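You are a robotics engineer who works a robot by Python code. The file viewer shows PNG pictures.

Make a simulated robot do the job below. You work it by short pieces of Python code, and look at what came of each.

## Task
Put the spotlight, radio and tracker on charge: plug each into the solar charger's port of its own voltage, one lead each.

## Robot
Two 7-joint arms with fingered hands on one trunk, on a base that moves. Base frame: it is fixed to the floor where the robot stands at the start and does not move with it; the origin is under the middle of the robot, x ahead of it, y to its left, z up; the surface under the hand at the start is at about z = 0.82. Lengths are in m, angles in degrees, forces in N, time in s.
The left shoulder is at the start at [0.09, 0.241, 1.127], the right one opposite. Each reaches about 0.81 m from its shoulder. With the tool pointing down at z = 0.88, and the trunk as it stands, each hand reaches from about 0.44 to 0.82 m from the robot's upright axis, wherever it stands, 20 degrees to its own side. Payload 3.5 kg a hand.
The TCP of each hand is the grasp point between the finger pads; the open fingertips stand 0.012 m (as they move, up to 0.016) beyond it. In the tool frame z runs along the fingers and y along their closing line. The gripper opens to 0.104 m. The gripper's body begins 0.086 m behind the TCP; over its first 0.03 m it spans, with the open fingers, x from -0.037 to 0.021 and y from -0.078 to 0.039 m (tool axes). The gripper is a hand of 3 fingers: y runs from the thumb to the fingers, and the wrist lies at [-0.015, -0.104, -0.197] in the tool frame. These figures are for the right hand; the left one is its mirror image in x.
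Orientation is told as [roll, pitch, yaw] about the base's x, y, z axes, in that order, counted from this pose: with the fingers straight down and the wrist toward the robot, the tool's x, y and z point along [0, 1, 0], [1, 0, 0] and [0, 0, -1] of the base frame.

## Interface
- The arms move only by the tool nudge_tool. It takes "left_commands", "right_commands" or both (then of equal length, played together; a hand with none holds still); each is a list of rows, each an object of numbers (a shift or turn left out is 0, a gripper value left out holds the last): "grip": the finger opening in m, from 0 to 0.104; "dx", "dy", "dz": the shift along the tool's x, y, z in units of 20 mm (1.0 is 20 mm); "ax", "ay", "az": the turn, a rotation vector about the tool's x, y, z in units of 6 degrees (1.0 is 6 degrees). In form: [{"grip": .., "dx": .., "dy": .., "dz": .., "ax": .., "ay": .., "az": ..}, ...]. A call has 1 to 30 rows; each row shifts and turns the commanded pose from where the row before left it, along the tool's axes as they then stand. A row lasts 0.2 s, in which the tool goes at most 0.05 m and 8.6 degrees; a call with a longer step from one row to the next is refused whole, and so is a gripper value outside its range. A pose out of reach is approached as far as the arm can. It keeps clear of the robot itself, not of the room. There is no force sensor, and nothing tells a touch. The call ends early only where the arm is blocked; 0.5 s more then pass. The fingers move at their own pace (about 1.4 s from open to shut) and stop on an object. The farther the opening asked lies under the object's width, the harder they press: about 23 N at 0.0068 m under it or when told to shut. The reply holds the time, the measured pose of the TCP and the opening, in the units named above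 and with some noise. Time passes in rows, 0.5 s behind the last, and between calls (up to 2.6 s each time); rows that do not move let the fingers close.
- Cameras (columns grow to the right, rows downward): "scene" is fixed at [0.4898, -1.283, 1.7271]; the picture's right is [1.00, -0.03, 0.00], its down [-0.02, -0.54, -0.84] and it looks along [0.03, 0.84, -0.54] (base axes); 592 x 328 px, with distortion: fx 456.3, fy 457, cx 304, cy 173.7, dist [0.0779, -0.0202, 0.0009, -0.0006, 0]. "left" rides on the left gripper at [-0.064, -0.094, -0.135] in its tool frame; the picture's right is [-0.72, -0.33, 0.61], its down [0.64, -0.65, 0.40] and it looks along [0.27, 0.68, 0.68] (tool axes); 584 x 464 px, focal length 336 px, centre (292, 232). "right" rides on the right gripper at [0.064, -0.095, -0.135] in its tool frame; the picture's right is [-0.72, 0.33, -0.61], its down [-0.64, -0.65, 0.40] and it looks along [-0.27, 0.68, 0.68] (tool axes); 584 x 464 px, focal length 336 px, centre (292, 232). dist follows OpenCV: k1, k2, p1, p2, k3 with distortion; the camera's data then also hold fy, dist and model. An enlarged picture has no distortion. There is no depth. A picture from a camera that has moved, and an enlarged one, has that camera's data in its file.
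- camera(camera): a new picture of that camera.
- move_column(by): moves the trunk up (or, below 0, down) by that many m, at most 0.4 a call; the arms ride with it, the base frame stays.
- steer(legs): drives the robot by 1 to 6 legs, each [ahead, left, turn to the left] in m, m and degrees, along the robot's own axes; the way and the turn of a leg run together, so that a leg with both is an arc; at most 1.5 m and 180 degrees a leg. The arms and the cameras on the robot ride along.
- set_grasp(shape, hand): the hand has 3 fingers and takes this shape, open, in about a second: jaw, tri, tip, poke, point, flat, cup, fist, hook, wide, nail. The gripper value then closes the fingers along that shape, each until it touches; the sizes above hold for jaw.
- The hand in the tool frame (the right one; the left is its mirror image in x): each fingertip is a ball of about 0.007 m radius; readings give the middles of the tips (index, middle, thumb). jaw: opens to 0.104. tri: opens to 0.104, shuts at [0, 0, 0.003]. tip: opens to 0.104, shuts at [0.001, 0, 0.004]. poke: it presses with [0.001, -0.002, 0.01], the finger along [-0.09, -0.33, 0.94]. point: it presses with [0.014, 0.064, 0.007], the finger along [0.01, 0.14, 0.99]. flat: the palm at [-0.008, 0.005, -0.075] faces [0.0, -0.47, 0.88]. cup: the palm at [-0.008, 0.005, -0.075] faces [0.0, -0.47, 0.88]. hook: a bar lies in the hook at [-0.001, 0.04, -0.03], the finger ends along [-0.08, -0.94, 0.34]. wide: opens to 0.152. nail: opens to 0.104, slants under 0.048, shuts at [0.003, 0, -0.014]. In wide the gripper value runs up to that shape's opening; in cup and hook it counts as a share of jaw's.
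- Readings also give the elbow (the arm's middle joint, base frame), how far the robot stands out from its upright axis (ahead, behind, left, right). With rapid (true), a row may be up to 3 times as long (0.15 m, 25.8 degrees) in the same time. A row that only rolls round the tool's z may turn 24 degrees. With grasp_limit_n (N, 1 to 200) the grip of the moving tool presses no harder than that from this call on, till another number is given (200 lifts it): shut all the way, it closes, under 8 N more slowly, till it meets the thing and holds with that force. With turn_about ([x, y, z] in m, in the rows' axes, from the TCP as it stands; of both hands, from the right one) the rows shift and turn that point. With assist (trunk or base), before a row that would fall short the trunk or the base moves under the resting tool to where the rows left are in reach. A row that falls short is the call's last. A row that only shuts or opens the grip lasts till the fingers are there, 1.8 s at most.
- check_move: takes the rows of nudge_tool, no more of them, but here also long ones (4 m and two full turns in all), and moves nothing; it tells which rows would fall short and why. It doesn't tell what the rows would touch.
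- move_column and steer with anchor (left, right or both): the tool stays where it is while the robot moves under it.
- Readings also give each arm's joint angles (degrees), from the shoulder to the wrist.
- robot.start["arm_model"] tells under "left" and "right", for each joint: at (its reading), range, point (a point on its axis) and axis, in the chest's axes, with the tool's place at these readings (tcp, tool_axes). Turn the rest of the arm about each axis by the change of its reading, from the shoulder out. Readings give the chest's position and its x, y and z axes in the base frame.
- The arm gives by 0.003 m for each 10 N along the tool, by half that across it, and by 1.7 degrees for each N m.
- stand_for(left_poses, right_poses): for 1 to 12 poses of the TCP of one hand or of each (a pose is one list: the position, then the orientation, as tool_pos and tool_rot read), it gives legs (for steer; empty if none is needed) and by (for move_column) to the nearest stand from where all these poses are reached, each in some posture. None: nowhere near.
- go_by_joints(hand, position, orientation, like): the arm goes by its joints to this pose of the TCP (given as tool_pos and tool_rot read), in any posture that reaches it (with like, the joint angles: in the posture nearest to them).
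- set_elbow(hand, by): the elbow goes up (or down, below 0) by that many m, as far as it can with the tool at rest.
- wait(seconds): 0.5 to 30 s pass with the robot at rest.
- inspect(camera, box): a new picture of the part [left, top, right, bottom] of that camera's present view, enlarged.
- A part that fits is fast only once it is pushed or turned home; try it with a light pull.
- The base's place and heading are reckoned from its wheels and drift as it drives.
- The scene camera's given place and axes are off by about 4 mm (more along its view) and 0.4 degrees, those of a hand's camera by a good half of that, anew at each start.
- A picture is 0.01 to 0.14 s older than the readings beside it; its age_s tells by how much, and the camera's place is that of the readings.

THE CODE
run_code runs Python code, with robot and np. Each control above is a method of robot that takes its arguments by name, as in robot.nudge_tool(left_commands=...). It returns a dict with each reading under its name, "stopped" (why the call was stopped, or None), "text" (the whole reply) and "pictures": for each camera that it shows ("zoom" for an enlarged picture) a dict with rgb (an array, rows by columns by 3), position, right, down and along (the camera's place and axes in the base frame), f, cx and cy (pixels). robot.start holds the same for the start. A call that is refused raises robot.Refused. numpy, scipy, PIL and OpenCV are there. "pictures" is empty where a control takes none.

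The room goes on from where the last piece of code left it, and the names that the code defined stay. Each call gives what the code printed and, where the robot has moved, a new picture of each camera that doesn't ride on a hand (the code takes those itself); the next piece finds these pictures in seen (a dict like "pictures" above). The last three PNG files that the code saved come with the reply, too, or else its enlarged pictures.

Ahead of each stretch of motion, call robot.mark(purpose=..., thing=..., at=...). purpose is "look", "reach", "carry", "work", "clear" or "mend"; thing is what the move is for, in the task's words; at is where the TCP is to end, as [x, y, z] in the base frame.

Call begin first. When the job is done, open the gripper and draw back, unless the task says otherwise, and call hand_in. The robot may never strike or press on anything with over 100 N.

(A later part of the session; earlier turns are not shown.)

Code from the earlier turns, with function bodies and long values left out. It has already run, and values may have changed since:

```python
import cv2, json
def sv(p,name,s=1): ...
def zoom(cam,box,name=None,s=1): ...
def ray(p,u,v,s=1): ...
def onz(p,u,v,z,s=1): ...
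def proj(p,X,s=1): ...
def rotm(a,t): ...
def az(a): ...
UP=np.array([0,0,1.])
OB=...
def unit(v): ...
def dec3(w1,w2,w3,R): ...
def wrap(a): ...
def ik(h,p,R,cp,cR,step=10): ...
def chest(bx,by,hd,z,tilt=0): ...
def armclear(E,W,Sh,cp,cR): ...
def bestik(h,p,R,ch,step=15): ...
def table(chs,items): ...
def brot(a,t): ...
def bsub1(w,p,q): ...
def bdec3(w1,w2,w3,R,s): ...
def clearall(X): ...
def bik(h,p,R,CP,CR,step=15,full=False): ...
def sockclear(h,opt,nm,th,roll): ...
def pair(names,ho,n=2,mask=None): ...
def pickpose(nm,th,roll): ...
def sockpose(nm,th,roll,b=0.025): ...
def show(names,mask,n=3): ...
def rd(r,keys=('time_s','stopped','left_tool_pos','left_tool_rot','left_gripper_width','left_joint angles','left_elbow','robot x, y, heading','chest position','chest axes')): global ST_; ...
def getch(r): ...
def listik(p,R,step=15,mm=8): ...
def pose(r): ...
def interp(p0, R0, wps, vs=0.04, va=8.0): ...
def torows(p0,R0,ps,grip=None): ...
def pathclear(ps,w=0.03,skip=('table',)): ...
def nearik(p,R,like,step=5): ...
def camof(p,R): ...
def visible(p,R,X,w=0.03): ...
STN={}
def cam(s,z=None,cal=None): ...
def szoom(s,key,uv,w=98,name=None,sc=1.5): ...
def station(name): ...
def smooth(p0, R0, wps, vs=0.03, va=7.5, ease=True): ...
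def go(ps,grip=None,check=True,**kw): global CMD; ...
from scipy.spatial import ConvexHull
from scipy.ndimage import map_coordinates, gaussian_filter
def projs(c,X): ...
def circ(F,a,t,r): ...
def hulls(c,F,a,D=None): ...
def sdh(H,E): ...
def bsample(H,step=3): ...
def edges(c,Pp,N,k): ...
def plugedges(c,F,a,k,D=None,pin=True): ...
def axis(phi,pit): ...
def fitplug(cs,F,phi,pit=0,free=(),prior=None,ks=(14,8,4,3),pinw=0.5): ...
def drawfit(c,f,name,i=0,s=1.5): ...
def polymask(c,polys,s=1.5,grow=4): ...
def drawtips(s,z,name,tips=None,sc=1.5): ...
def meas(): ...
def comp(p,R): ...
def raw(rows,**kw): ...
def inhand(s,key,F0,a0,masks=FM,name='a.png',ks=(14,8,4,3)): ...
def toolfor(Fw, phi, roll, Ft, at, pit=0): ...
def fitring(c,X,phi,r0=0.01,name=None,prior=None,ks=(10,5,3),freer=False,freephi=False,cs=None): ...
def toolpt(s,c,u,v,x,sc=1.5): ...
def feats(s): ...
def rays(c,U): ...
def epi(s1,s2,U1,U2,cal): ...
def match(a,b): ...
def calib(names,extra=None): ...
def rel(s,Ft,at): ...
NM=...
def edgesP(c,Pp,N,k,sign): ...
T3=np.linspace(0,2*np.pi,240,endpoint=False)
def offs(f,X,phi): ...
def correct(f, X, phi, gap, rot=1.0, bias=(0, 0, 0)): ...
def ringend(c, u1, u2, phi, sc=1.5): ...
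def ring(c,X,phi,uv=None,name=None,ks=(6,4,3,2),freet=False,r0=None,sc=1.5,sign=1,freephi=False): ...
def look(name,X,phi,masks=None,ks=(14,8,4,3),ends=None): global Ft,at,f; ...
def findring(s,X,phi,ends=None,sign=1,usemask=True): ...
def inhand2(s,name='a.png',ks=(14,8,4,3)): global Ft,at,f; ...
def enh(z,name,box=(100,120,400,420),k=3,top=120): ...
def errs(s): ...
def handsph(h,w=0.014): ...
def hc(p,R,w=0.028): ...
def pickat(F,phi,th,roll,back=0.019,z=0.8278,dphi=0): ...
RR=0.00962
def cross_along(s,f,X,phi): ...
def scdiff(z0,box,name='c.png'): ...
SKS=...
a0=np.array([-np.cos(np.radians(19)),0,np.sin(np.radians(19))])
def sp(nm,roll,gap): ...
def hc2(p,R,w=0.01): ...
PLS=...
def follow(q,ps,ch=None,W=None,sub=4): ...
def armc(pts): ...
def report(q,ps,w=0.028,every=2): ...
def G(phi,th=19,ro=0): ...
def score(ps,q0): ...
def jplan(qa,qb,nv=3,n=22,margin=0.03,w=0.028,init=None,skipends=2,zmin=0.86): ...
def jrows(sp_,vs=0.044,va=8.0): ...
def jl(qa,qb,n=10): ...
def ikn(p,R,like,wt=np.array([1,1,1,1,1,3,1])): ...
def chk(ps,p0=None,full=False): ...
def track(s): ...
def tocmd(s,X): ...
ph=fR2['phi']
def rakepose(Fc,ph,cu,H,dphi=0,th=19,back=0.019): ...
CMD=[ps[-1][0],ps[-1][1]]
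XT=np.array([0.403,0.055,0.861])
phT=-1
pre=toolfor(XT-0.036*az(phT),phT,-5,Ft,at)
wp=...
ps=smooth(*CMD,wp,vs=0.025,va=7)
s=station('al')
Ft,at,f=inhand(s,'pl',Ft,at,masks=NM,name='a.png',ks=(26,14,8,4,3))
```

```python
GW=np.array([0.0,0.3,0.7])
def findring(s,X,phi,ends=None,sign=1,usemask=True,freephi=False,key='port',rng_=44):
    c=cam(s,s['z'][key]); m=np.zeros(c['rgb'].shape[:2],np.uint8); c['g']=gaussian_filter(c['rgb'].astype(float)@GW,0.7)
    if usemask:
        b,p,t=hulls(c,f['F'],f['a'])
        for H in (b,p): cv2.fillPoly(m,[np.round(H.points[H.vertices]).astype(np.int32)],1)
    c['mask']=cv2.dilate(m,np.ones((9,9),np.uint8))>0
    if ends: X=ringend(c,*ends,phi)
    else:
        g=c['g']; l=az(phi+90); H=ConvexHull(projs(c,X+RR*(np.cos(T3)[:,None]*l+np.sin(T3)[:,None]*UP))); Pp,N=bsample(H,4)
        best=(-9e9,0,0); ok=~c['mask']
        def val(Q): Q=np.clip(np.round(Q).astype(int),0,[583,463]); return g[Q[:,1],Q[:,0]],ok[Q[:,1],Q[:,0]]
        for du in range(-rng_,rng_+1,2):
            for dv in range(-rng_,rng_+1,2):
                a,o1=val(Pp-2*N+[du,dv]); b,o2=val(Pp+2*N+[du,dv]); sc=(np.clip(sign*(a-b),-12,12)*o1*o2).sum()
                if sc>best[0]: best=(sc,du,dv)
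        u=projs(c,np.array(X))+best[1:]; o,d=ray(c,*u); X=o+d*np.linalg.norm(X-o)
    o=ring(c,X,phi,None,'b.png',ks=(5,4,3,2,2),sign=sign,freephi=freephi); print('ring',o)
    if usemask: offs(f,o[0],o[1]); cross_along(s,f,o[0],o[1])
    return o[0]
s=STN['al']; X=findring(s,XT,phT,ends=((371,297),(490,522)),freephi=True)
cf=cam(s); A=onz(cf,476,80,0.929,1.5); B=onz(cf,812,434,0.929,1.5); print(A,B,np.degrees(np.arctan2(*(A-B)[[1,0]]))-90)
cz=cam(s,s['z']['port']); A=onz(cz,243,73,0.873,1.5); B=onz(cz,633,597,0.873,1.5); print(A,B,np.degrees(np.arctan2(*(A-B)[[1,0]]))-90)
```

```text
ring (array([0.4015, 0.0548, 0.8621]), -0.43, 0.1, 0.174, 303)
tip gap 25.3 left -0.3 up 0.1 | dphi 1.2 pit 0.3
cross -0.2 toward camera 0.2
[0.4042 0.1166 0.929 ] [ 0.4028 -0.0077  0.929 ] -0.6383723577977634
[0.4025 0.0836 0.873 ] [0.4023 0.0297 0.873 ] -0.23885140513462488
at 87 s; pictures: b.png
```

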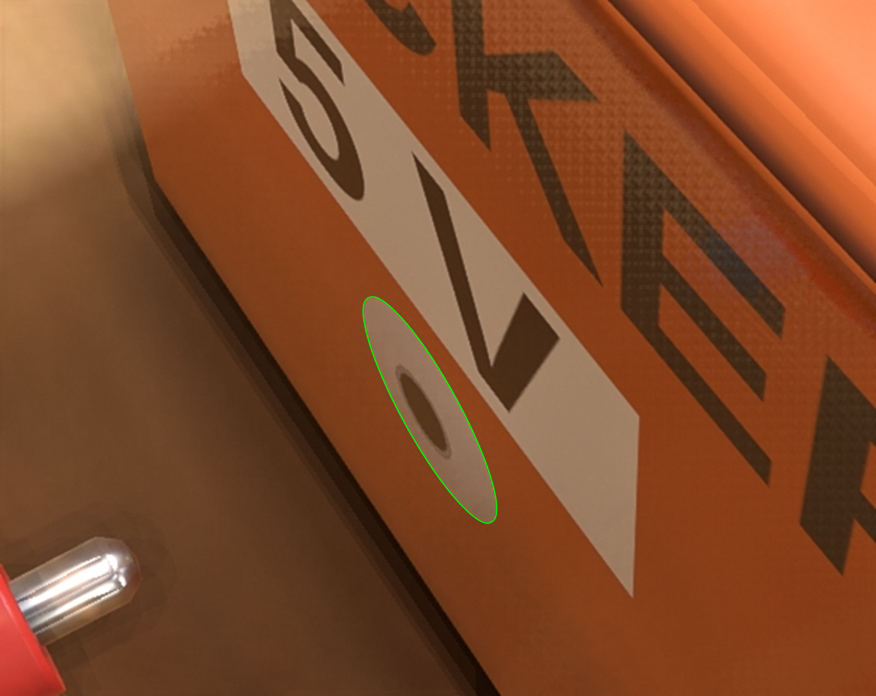

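```python
phT=-0.4; aT=az(phT); XT=X.copy()
robot.mark(purpose='work',thing='red plug into the tracker',at=[0.383,0.057,0.85])
zs0=zoom('scene',[255,130,335,200])
w=correct(f,XT,phT,0.003); r=go(interp(*CMD,[w+(0.008,)]))
s,X=look('am',XT,phT); cross_along(s,f,XT,phT)
```

```text
time_s 87.6; stopped None; left_tool_pos [0.3718, 0.0566, 0.8506]; left_tool_rot [-19.4, 5.0, 90.3]; left_gripper_width 0.0064; left_joint angles [-20.2, 62.3, -112.2, 78.0, -14.6, -47.1, -76.3]; left_elbow [0.412, -0.181, 1.2413]; chest position [0.0014, -0.4576, 1.3901]; left_fingertips [[-0.0038, 0.0094, -0.0135], [0.0087, -0.0027, -0.0575], [-0.0026, -0.0134, -0.0153]]; 
err [ 0.3868 -1.6372  1.5541] [-0.1329 -0.1821  0.069 ]
world F [0.3897 0.0536 0.863 ] phi -1.97 pit 0.03 | tool F [-21.8127  -3.8495  -5.2517] tilt 19.51 side -2.25 sd [0.0489 0.078  0.1393 0.3849 0.6954] 181
ring (array([0.4019, 0.0547, 0.861 ]), -0.4, 0.1, 0.179, 339)
tip gap 3.1 left -1.5 up 2.0 | dphi -1.6 pit 0.0
cross -0.3 toward camera 2.5
cross -0.9 toward camera 1.5
at 88 s; pictures: scene, a.png, b.png
```

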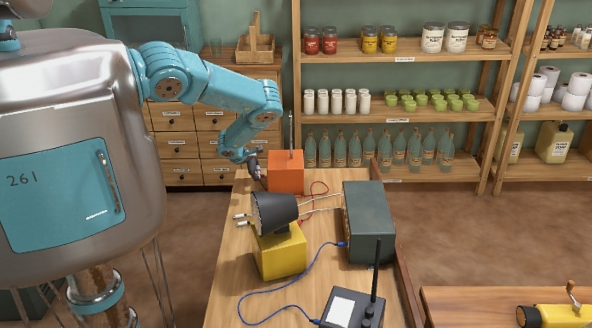

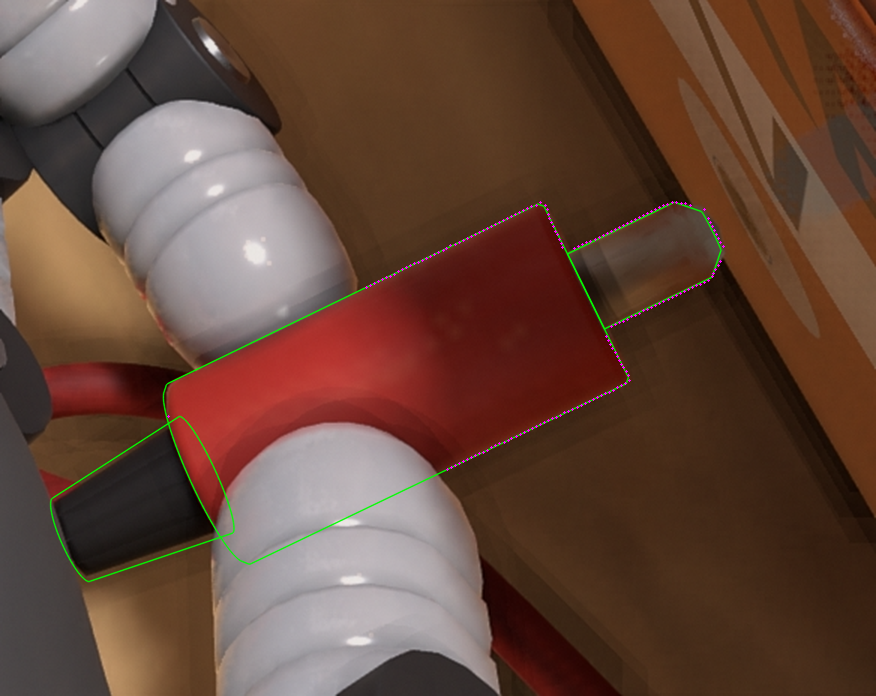

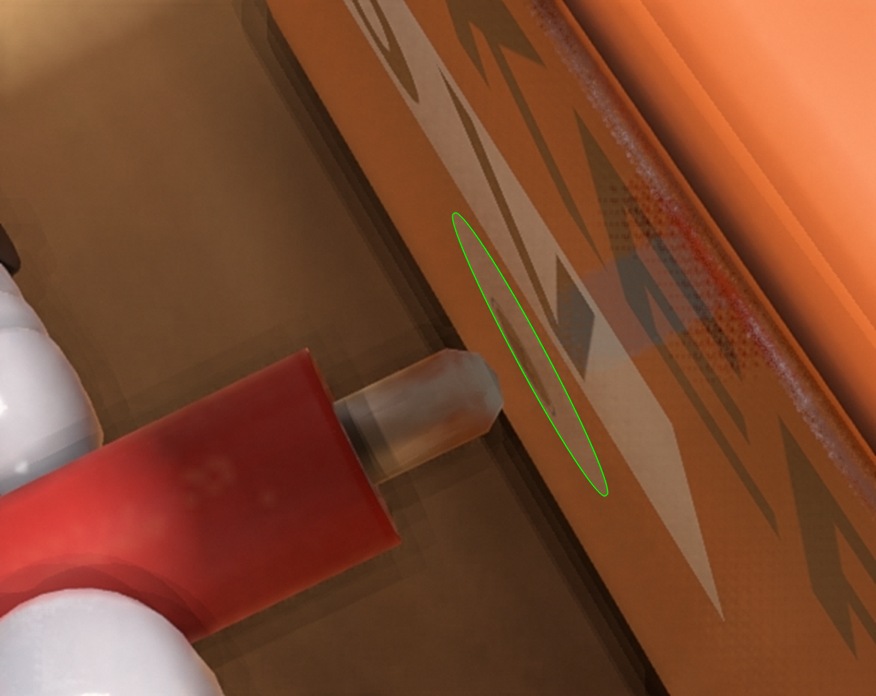

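```python
n_,v_,cr_,al_=cross_along(s,f,X,phT)
p1=CMD[0]+0.0004*n_-0.0006*v_
r=go([(p1+d*aT,CMD[1]) for d in (0.003,0.006,0.009,0.012)],grip=0.0,grasp_limit_n=20)
s=station('an'); errs(s); z=szoom(s,'port',(338,266),98); enh(z,'b.png',top=170); szoom(s,'pl',(312,282),120,'a.png')
zs=scdiff(zs0,[255,130,335,200])
```

```text
cross -0.3 toward camera 2.5
time_s 88.9; stopped None; left_tool_pos [0.3792, 0.0583, 0.8501]; left_tool_rot [-19.2, 5.0, 90.5]; left_gripper_width 0.0051; left_joint angles [-20.0, 62.9, -112.1, 77.0, -14.9, -45.2, -76.2]; left_elbow [0.4168, -0.1799, 1.2426]; chest position [0.0004, -0.4592, 1.3897]; left_fingertips [[-0.0026, 0.008, -0.013], [0.0077, -0.0026, -0.0579], [-0.0011, -0.0125, -0.0156]]; 
err [-4.4983  0.1545  0.7788] reading [-3.241  -0.2269  1.4635] fk [-4.092  -0.1375  0.2759]
at 89 s; pictures: scene, b.png, a.png, c.png
```

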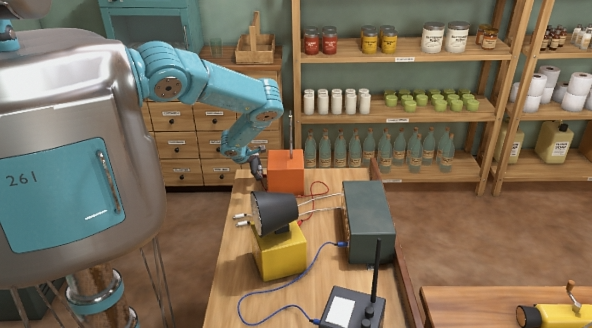

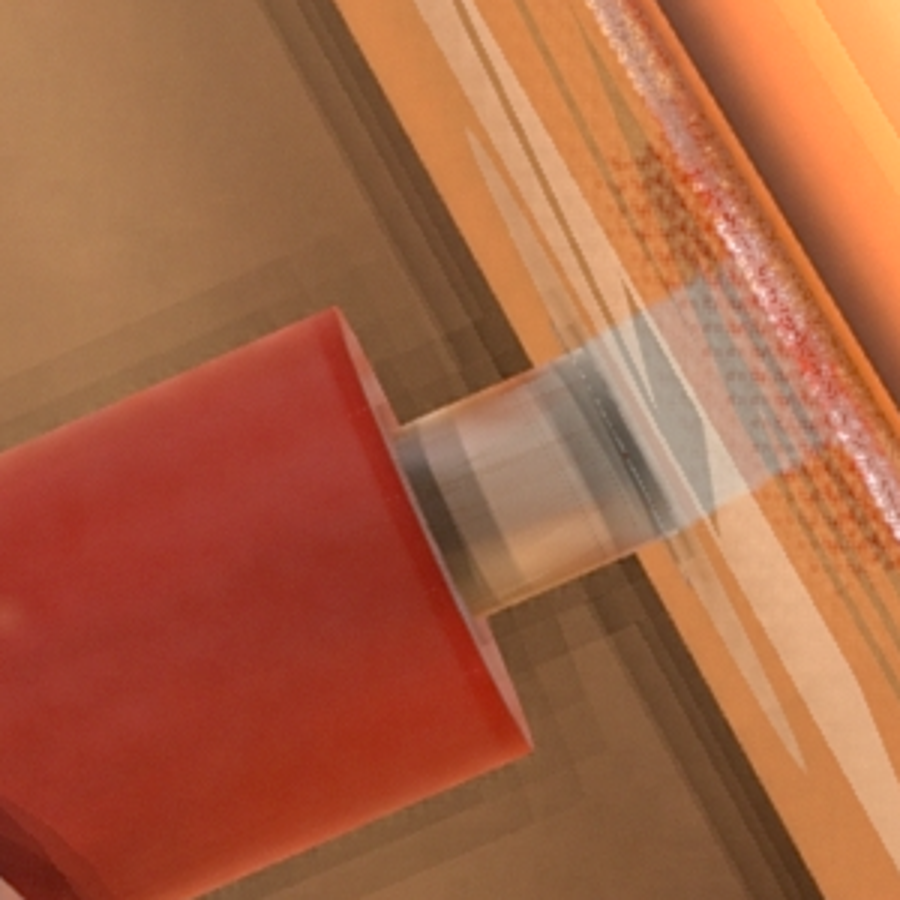

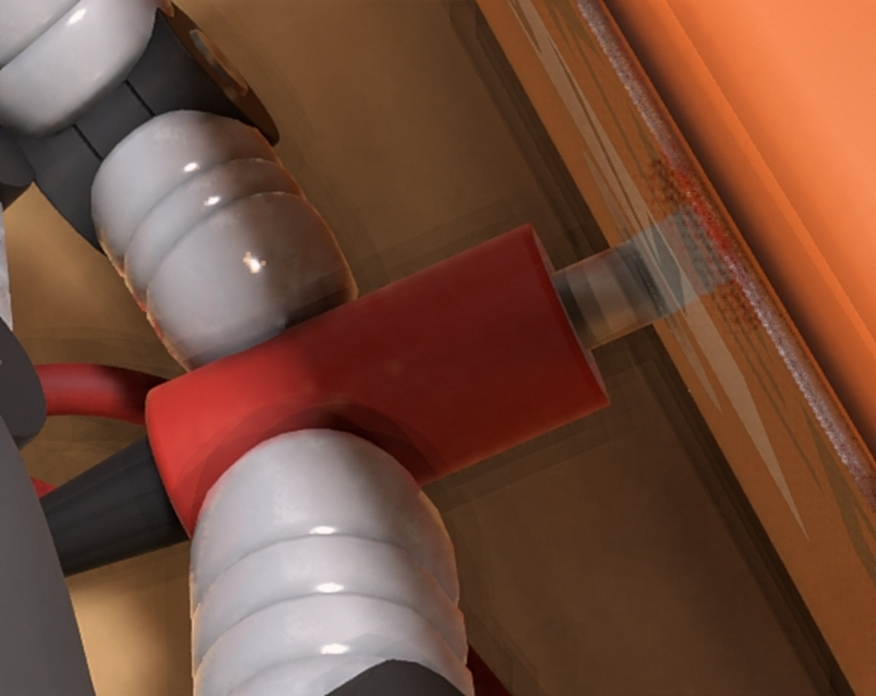

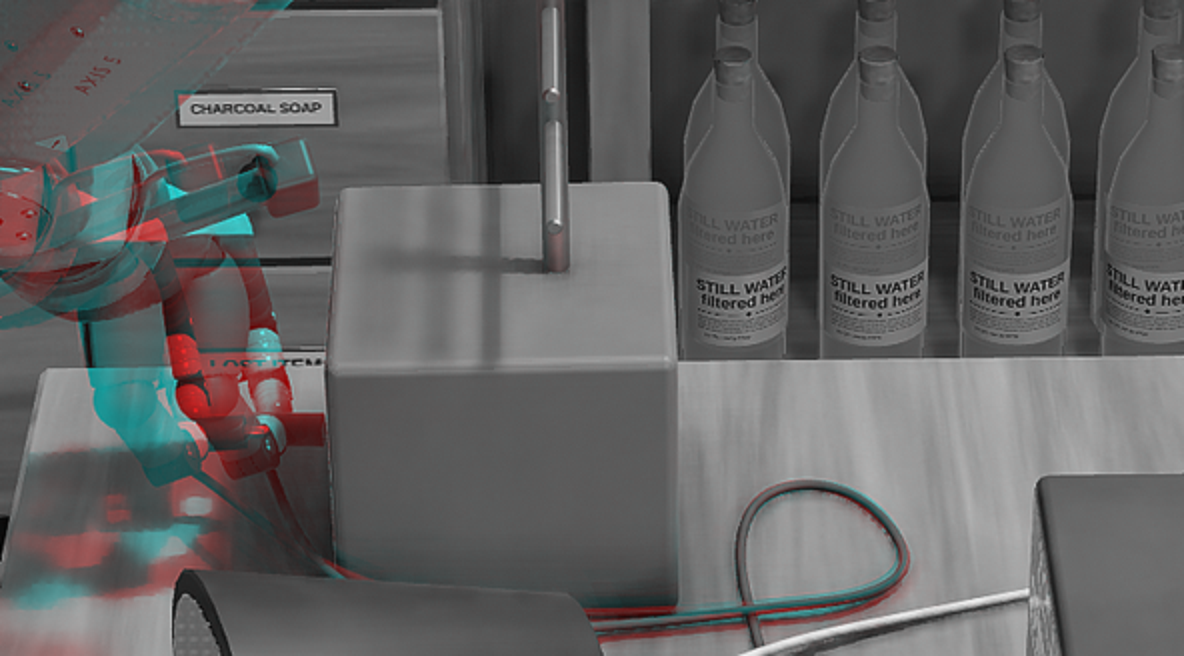

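```python
import inspect as _i
s,X=look('T9',XT,phT)
sv(s['full'],'c.png',1.5)
```

```text
err [-4.4983  0.1545  0.7788] [ 0.0155 -0.1478  0.2776]
world F [0.3954 0.0553 0.8616] phi -4.01 pit -0.24 | tool F [-20.2953  -4.5365  -5.4388] tilt 19.82 side -4.47 sd [0.0308 0.0754 0.1415 0.2272 0.3919] 164
ring (array([0.4011, 0.0558, 0.8595]), -0.4, 0.1, 0.222, 235)
tip gap -3.3 left -1.1 up 2.0 | dphi -3.6 pit -0.2
cross -0.0 toward camera 2.3
at 89 s; pictures: a.png, b.png, c.png
```

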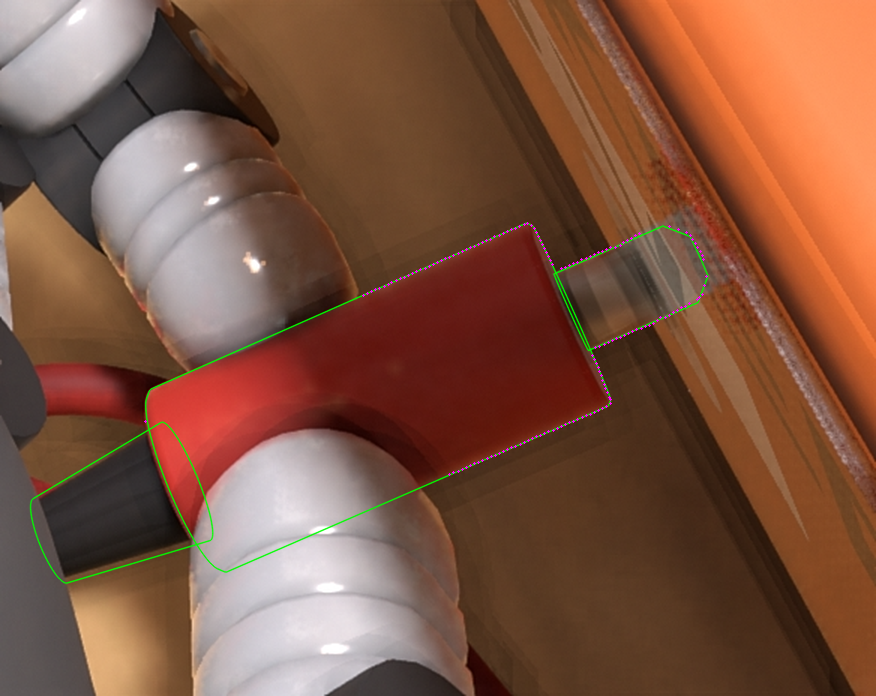

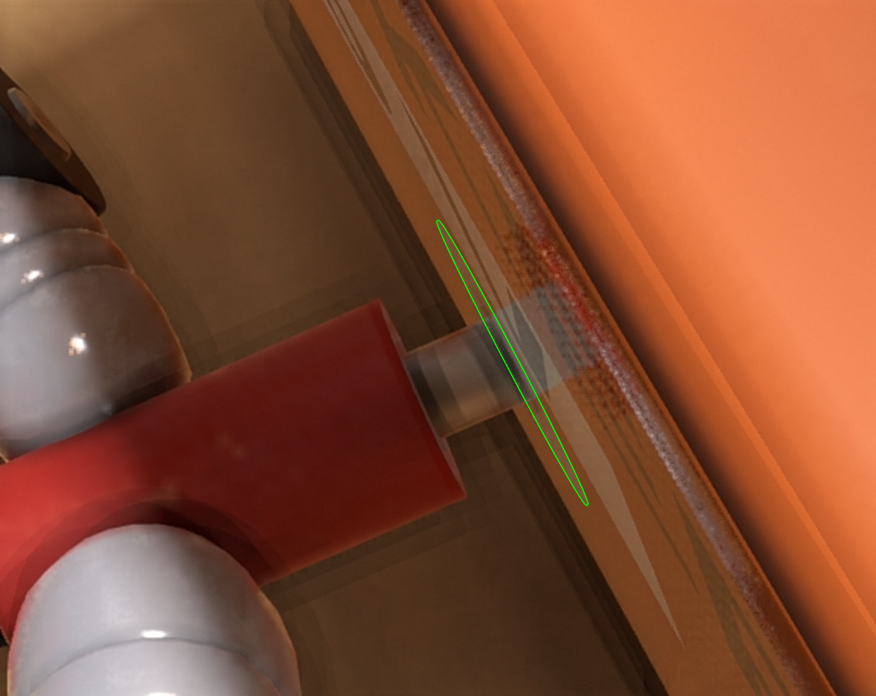

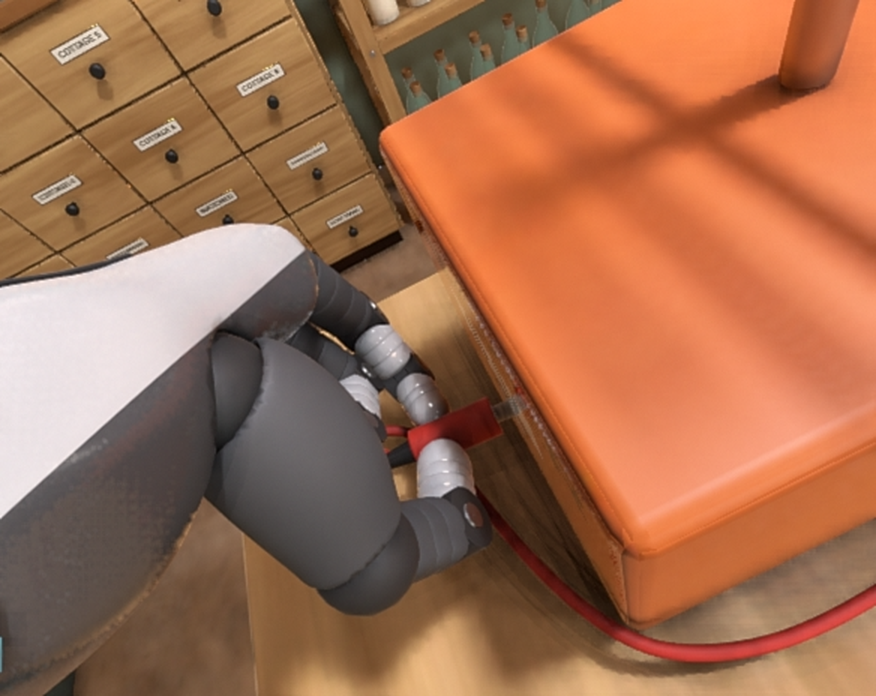

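```python
p0,R0=CMD[0].copy(),CMD[1].copy()
sh=-0.001*n_+0.0005*v_
pe=p0+0.008*aT+sh
robot.mark(purpose='work',thing='red lead plug into the tracker socket',at=[float(x) for x in pe])
ps=[(p0+0.002*aT+sh*0.7,R0),(p0+0.005*aT+sh,R0),(pe,R0)]
r=go(ps,grasp_limit_n=20)
s,X=look('T10',XT,phT)
z=scdiff(zs0,[255,130,335,200])
```

```text
time_s 89.9; stopped None; left_tool_pos [0.3835, 0.0596, 0.8503]; left_tool_rot [-19.0, 5.0, 90.7]; left_gripper_width 0.0051; left_joint angles [-19.6, 63.6, -112.0, 77.0, -15.0, -44.1, -76.3]; left_elbow [0.4199, -0.1852, 1.2483]; chest position [0.0002, -0.4591, 1.3898]; left_fingertips [[-0.0033, 0.0089, -0.0128], [0.0077, -0.0026, -0.0579], [-0.0015, -0.0128, -0.0161]]; 
err [-7.5119  1.8183  1.4793] [ 0.283  -0.1337  0.5087]
world F [0.3992 0.056  0.8621] phi -3.91 pit -2.73 | tool F [-19.1102  -4.3652  -5.7725] tilt 22.05 side -4.39 sd [0.0556 0.085  0.1623 0.3761 0.6904] 130
ring (array([0.4031, 0.0317, 0.9028]), -0.4, 0.1, 0.497, 259)
tip gap -4.9 left 23.7 up -41.2 | dphi -3.5 pit -2.7
cross 2.0 toward camera -47.5
at 90 s; pictures: scene, a.png, b.png, c.png
```

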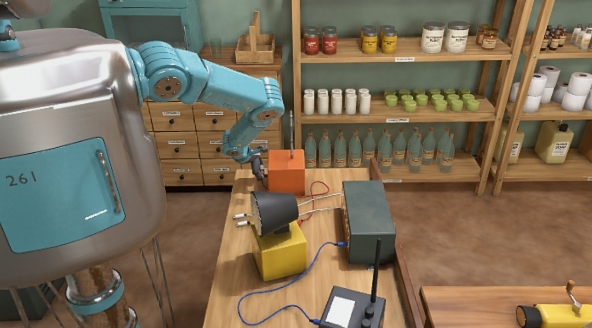

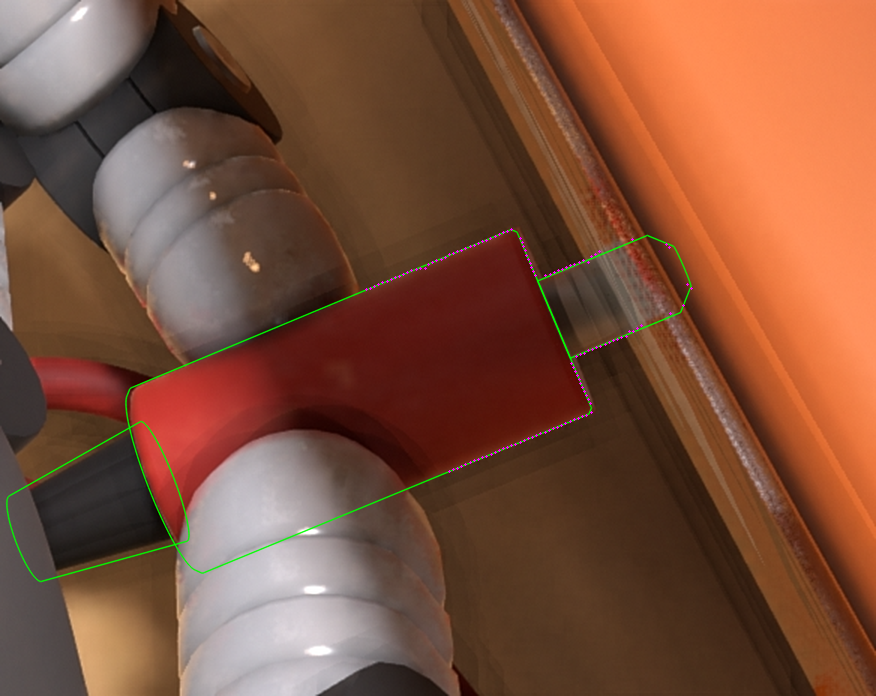

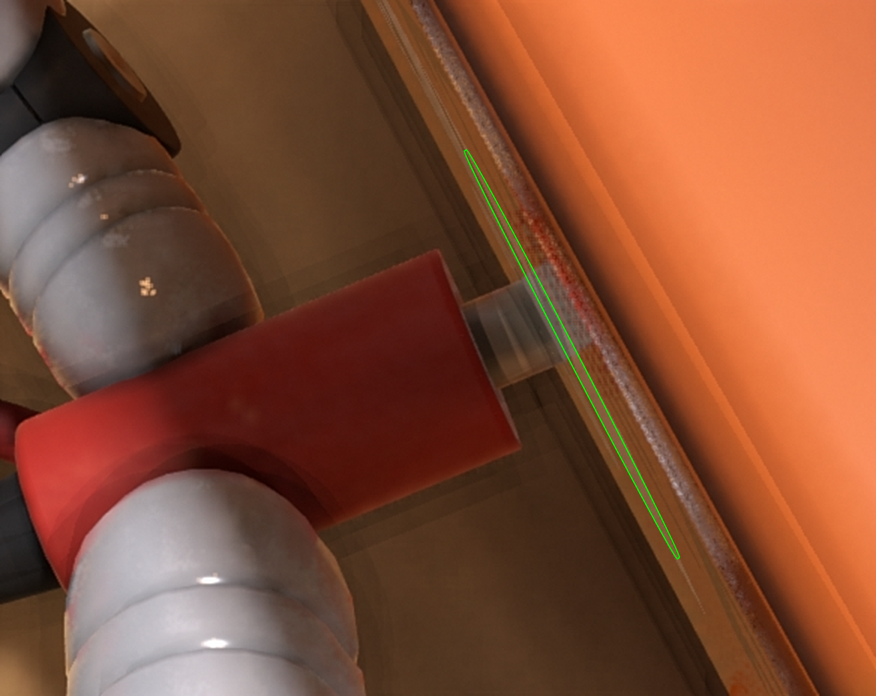

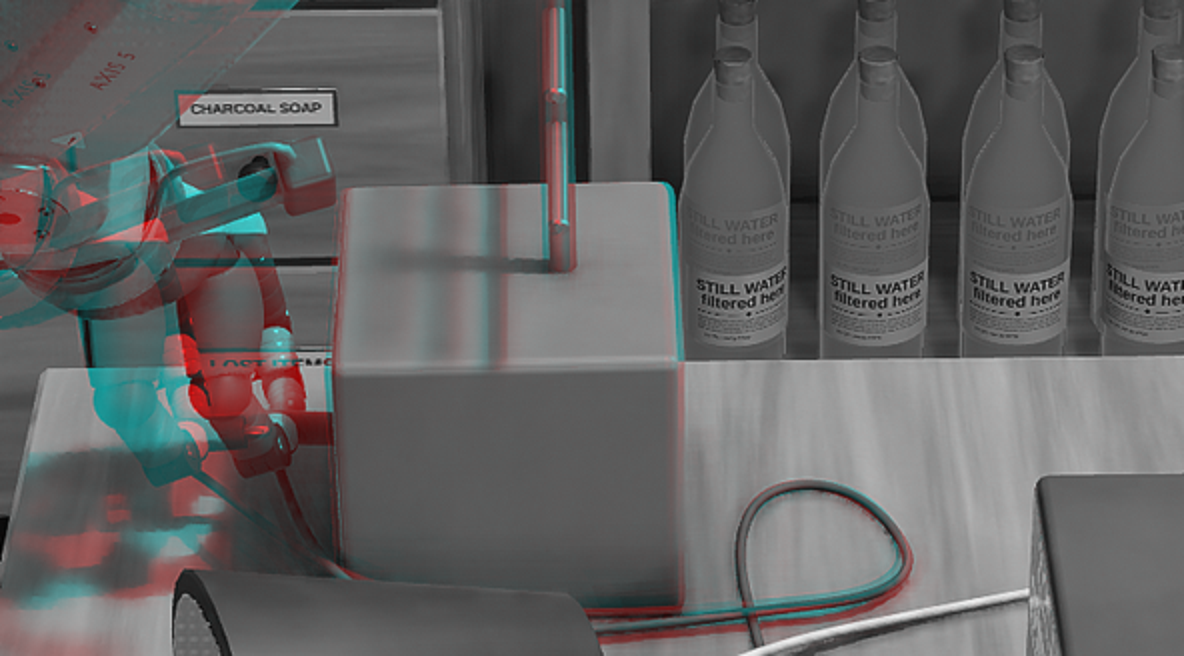

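```python
p0,R0=CMD[0].copy(),CMD[1].copy()
cr=np.cross(f['a'],aT); ang=np.degrees(np.arcsin(np.linalg.norm(cr))); print(ang,unit(cr))
piv=f['F']+0.005*f['a']
Q=rotm(cr,np.radians(3.2))
pn=piv+Q@(s['p']-piv)
d=pn-s['p']-0.0008*n_-0.001*aT; print(d*1000)
pe=p0+d
ps=interp(p0,R0,[(pe,Q@R0,0.0015)],va=1.7)
print(len(ps),chk(ps),pathclear(ps,0.005))
robot.mark(purpose='work',thing='red lead plug into the tracker socket',at=[float(x) for x in pe])
r=go(ps,grasp_limit_n=20)
s=station('T11'); errs(s); szoom(s,'pl',(312,282),120); Ft,at,f=inhand(s,'pl',Ft,at,masks=NM,name='a.png')
z=scdiff(zs0,[255,130,335,200])
```

```text
4.449451270674213 [-0.0043 -0.6143  0.789 ]
[-0.7228 -1.6262 -1.1103]
2 OK (0.0066, 'tracker', 2, 'row', 0, 2)
time_s 90.8; stopped None; left_tool_pos [0.3857, 0.0562, 0.8484]; left_tool_rot [-20.8, 5.2, 92.8]; left_gripper_width 0.0051; left_joint angles [-19.4, 63.3, -111.3, 77.1, -13.1, -44.4, -75.6]; left_elbow [0.4185, -0.1829, 1.2456]; chest position [0.0003, -0.459, 1.3898]; left_fingertips [[-0.0033, 0.0089, -0.0128], [0.0077, -0.0026, -0.0579], [-0.0008, -0.0123, -0.0165]]; 
err [-5.4909  0.7786  1.3468] reading [-4.0102  0.4722  0.9182] fk [-5.1541 -0.1314 -0.4286]
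world F [0.4006 0.0547 0.8622] phi -1.00 pit 3.23 | tool F [-19.8831  -3.7626  -6.4614] tilt 17.80 side -3.98 sd [0.037  0.0764 0.1383 0.2524 0.4604] 142
at 91 s; pictures: scene, a.png, c.png
```

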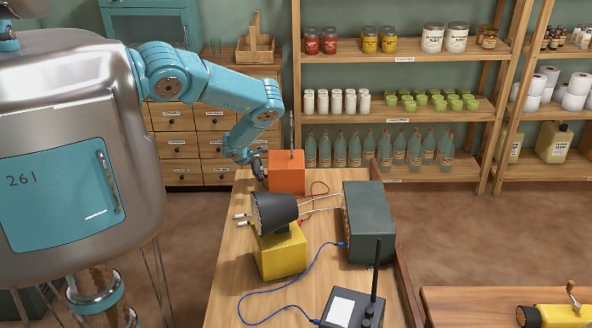

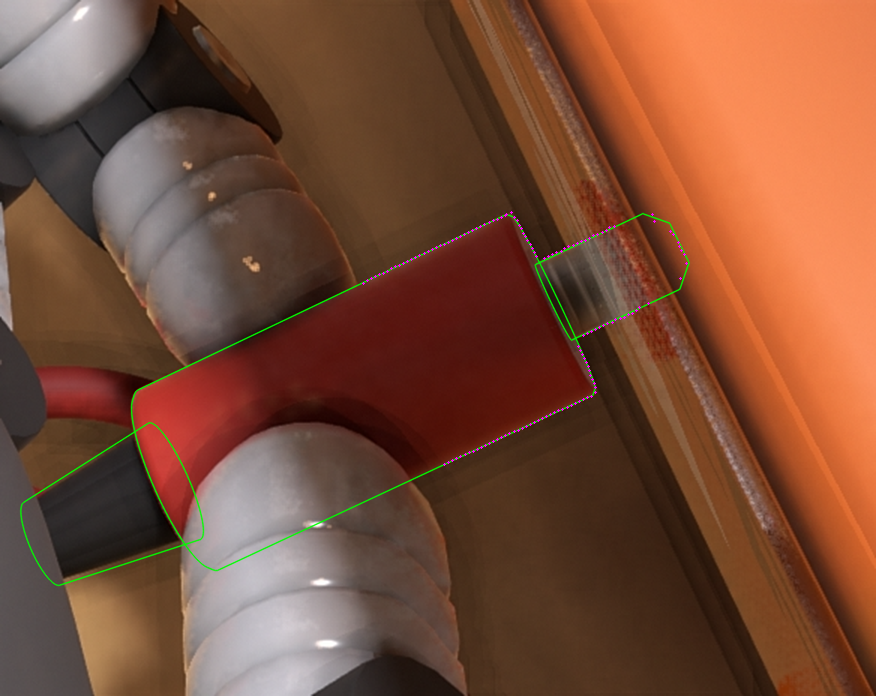

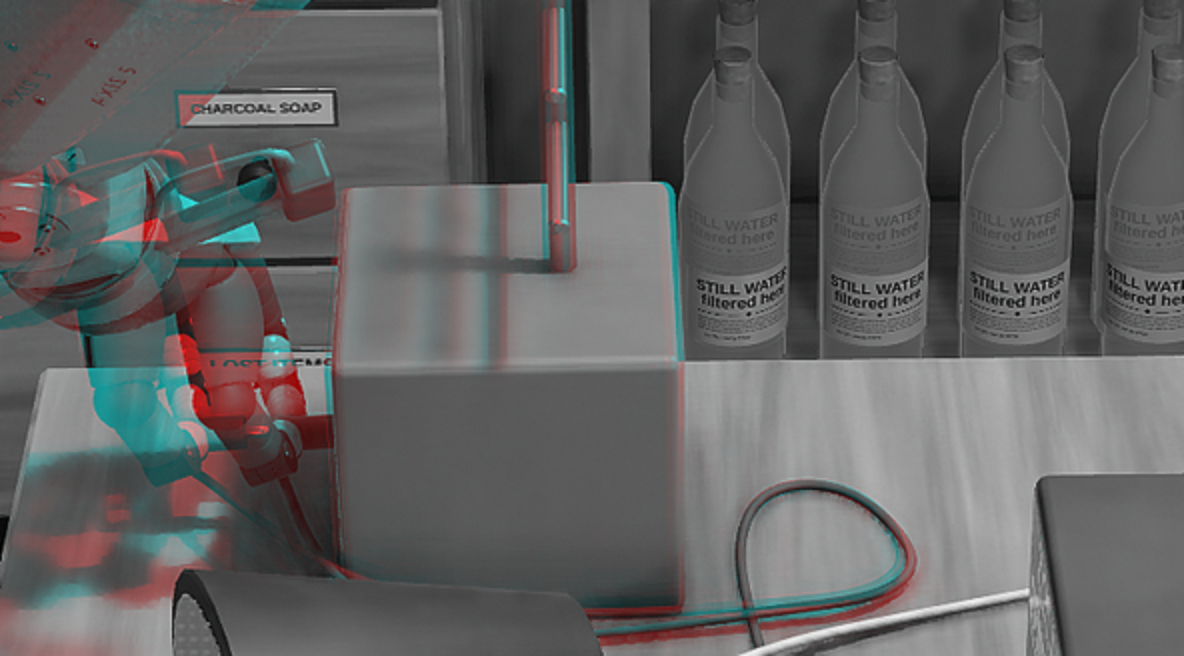

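```python
p0,R0=CMD[0].copy(),CMD[1].copy()
pe=p0+0.0045*aT+0.0008*v_
robot.mark(purpose='work',thing='red lead plug into the tracker socket',at=[float(x) for x in pe])
r=go([(p0+0.0022*aT+0.0006*v_,R0),(pe,R0)],grasp_limit_n=20)
s=station('T12'); errs(s); szoom(s,'pl',(312,282),120,'b.png'); Ft,at,f=inhand(s,'pl',Ft,at,masks=NM,name=None)
z=scdiff(zs0,[255,130,335,200])
```

```text
time_s 91.6; stopped None; left_tool_pos [0.3869, 0.0557, 0.8488]; left_tool_rot [-20.8, 5.2, 93.0]; left_gripper_width 0.0056; left_joint angles [-19.2, 63.7, -111.2, 77.3, -13.0, -44.1, -75.6]; left_elbow [0.42, -0.1848, 1.2445]; chest position [0.0001, -0.4591, 1.3898]; left_fingertips [[-0.0037, 0.0089, -0.0141], [0.0077, -0.0026, -0.0579], [-0.0022, -0.013, -0.0161]]; 
err [-7.7271  1.1112  0.0065] reading [-7.3074  0.3895  0.6174] fk [-7.1398 -0.5969 -0.4847]
world F [0.4039 0.0551 0.8615] phi 0.44 pit 2.90 | tool F [-20.8562  -3.3958  -6.0352] tilt 18.16 side -2.78 sd [0.0488 0.0791 0.1405 0.355  0.6303] 97
at 92 s; pictures: scene, b.png, c.png
```

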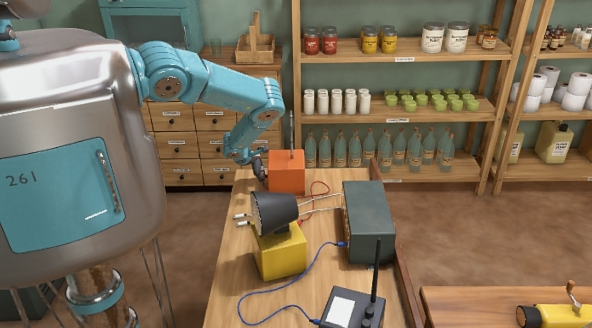

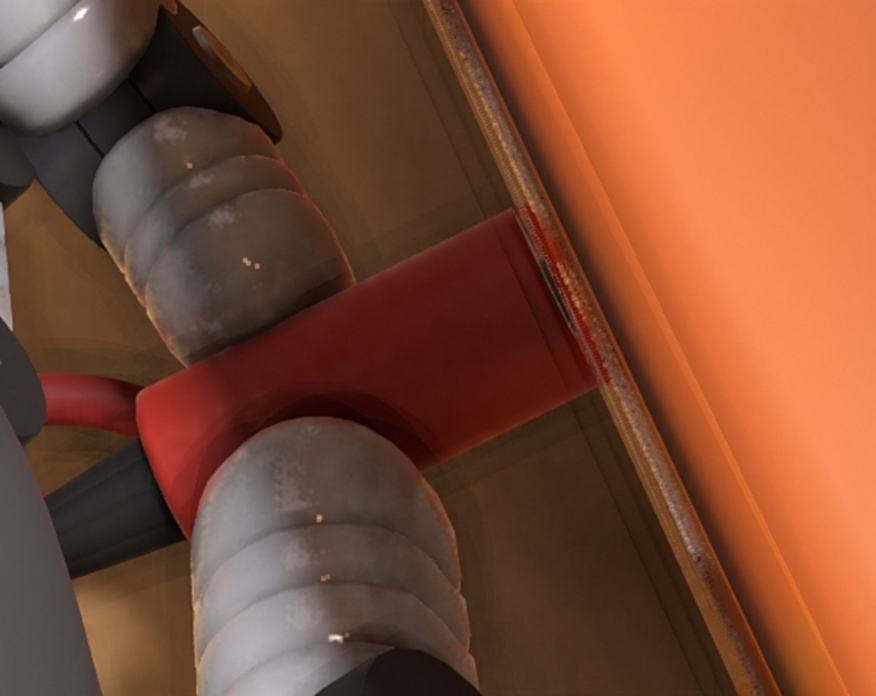

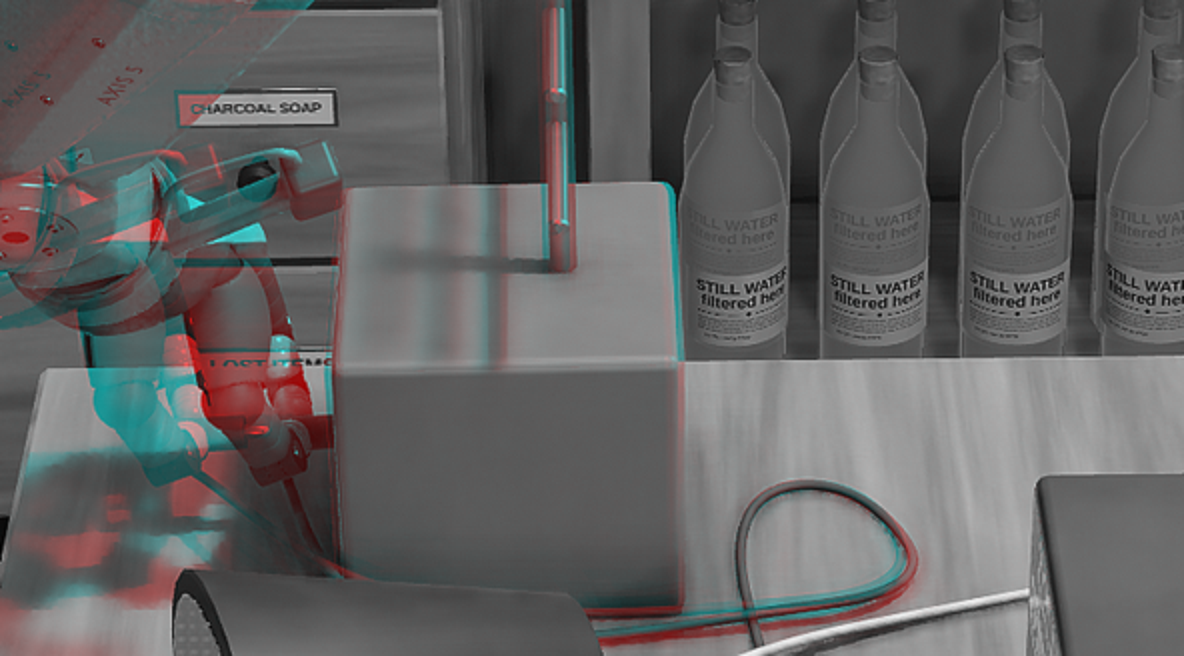

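```python
p0,R0=CMD[0].copy(),CMD[1].copy(); pT0=p0.copy()
pe=p0-0.007*aT
robot.mark(purpose='work',thing='red lead plug in the tracker socket: ease off for the pull check',at=[float(x) for x in pe])
r=go([(pe,R0)],grasp_limit_n=20)
s=station('T13'); errs(s); szoom(s,'pl',(312,282),120,'a.png'); Ft,at,f=inhand(s,'pl',Ft,at,masks=NM,name=None)
z=szoom(s,'j',proj(cam(s),f['F']),60,'b.png')
```

```text
time_s 92.1; stopped None; left_tool_pos [0.3868, 0.0559, 0.8496]; left_tool_rot [-21.3, 5.2, 92.7]; left_gripper_width 0.0055; left_joint angles [-19.5, 63.4, -111.2, 77.3, -13.0, -45.0, -75.5]; left_elbow [0.4202, -0.1801, 1.2461]; chest position [0.0003, -0.4589, 1.3911]; left_fingertips [[-0.0036, 0.0077, -0.0137], [0.0077, -0.0026, -0.0579], [-0.0031, -0.013, -0.0149]]; 
err [-0.9732  1.3382  1.5522] reading [-0.4076  0.5407  1.4174] fk [-1.3393  0.2956  1.4224]
world F [0.4035 0.0553 0.8628] phi 0.55 pit 1.86 | tool F [-20.7093  -3.3429  -5.7739] tilt 19.50 side -2.20 sd [0.0497 0.081  0.1453 0.3406 0.6002] 104
at 92 s; pictures: scene, a.png, b.png
```

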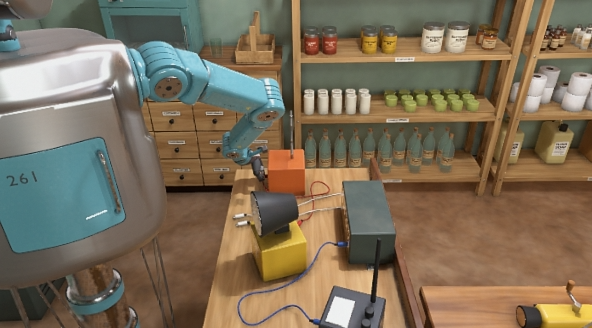

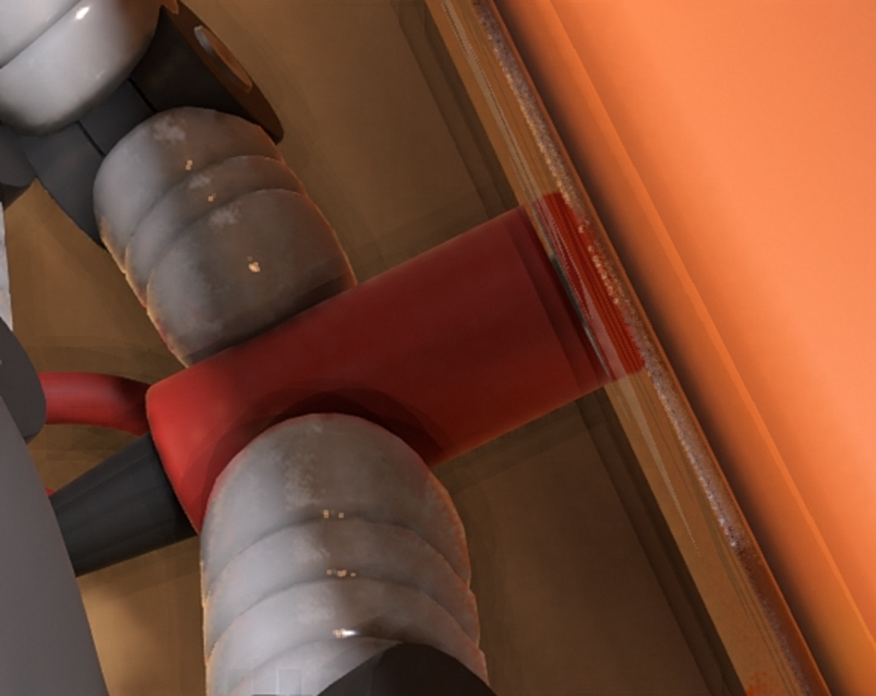

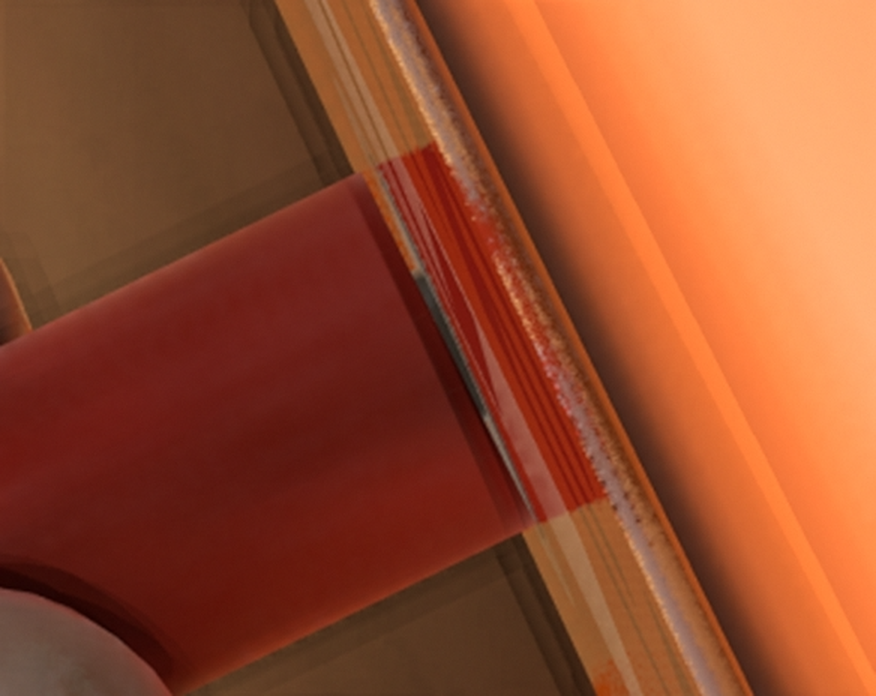

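```python
p0,R0=CMD[0].copy(),CMD[1].copy()
pe=p0-0.004*aT
robot.mark(purpose='work',thing='red lead plug in the tracker socket: light pull check',at=[float(x) for x in pe])
r=go([(p0,R0),(p0,R0),(p0-0.002*aT,R0),(pe,R0)],grip=0.0,grasp_limit_n=3)
s=station('T14'); errs(s); szoom(s,'pl',(312,282),120,'a.png'); Ft2,at2,f2=inhand(s,'pl',Ft,at,masks=NM,name=None)
z=szoom(s,'j',proj(cam(s),f2['F']),60,'b.png')
```

```text
time_s 93.4; stopped None; left_tool_pos [0.3849, 0.0551, 0.8489]; left_tool_rot [-21.3, 5.2, 92.5]; left_gripper_width 0.006; left_joint angles [-19.6, 63.3, -111.2, 77.7, -12.9, -45.6, -75.7]; left_elbow [0.4202, -0.1801, 1.2461]; chest position [0.0006, -0.459, 1.3911]; left_fingertips [[-0.0039, 0.0087, -0.0126], [0.0085, -0.0029, -0.0555], [-0.0033, -0.0143, -0.0147]]; 
err [ 1.6393 -2.0391  1.6008] reading [ 1.6923 -0.2872  0.7174] fk [ 0.2376 -0.1628  1.9448]
world F [0.4033 0.0528 0.8617] phi 4.65 pit -2.47 | tool F [-21.4517  -2.3821  -4.2704] tilt 23.53 side 2.34 sd [0.0343 0.0769 0.136  0.2396 0.4029] 127
at 93 s; pictures: scene, a.png, b.png
```

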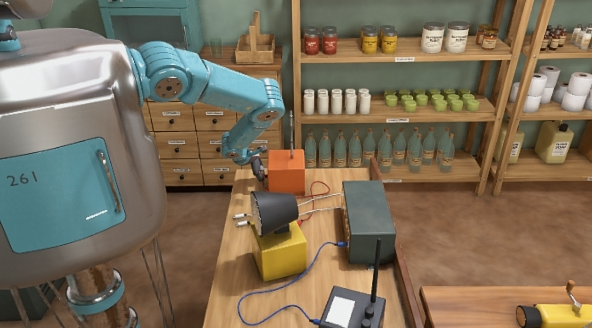

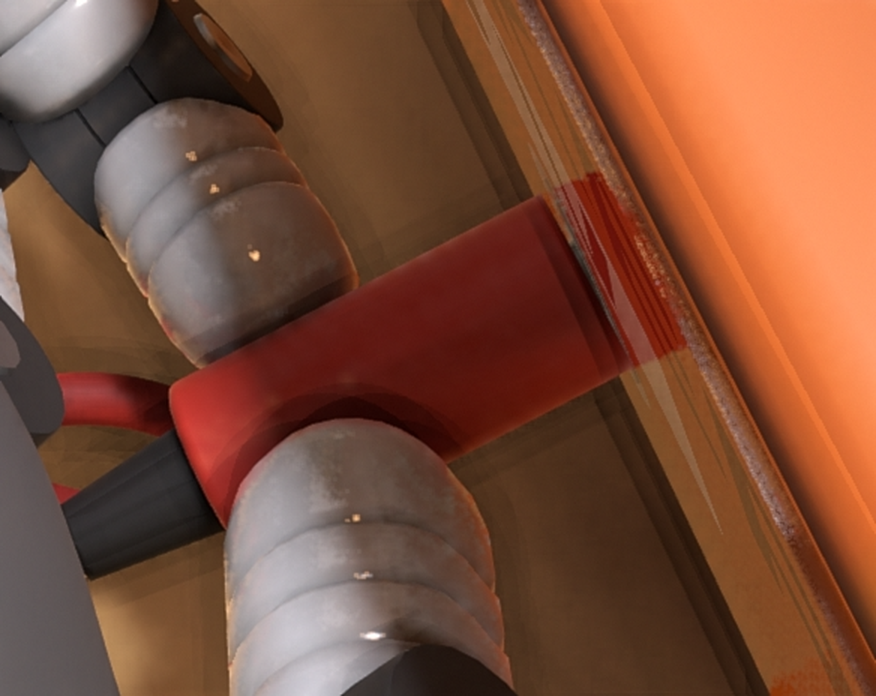

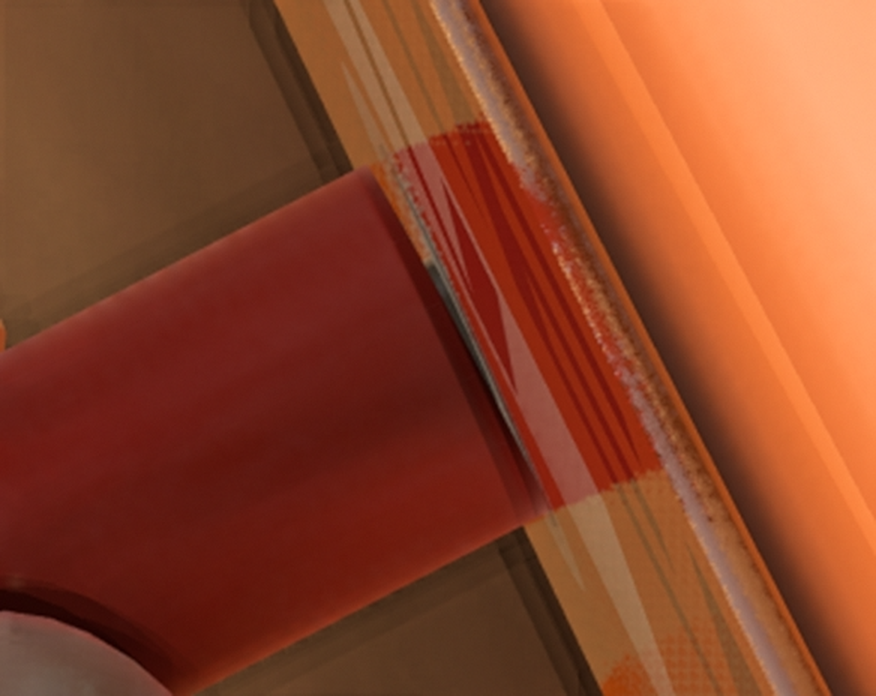

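```python
z=zoom('scene',[225,170,355,260],'a.png',2)
sv(s['full'],'b.png',1.5)
print(PLS,SKS)
print(list(OB))
```

```text
{'R1': ([0.497, -0.184, 0.8265], 242), 'R2': ([0.533, -0.203, 0.8265], 242), 'W1': ([0.304, -0.119, 0.8265], 196), 'W2': ([0.317, -0.155, 0.8265], 196)} {'p12': ([0.641, -0.12, 0.861], -1.2), 'p24': ([0.6397, -0.182, 0.861], -1.2), 'p5': ([0.6384, -0.244, 0.861], -1.2), 'spot': ([0.384, -0.342, 0.861], 16.5), 'tracker': ([0.403, 0.055, 0.861], -1)}
['table', 'rail', 'charger', 'spot', 'lamp', 'radio', 'radio ant', 'knobs', 'tracker', 'tr ant', 'plug9']
at 93 s; pictures: a.png, b.png
```

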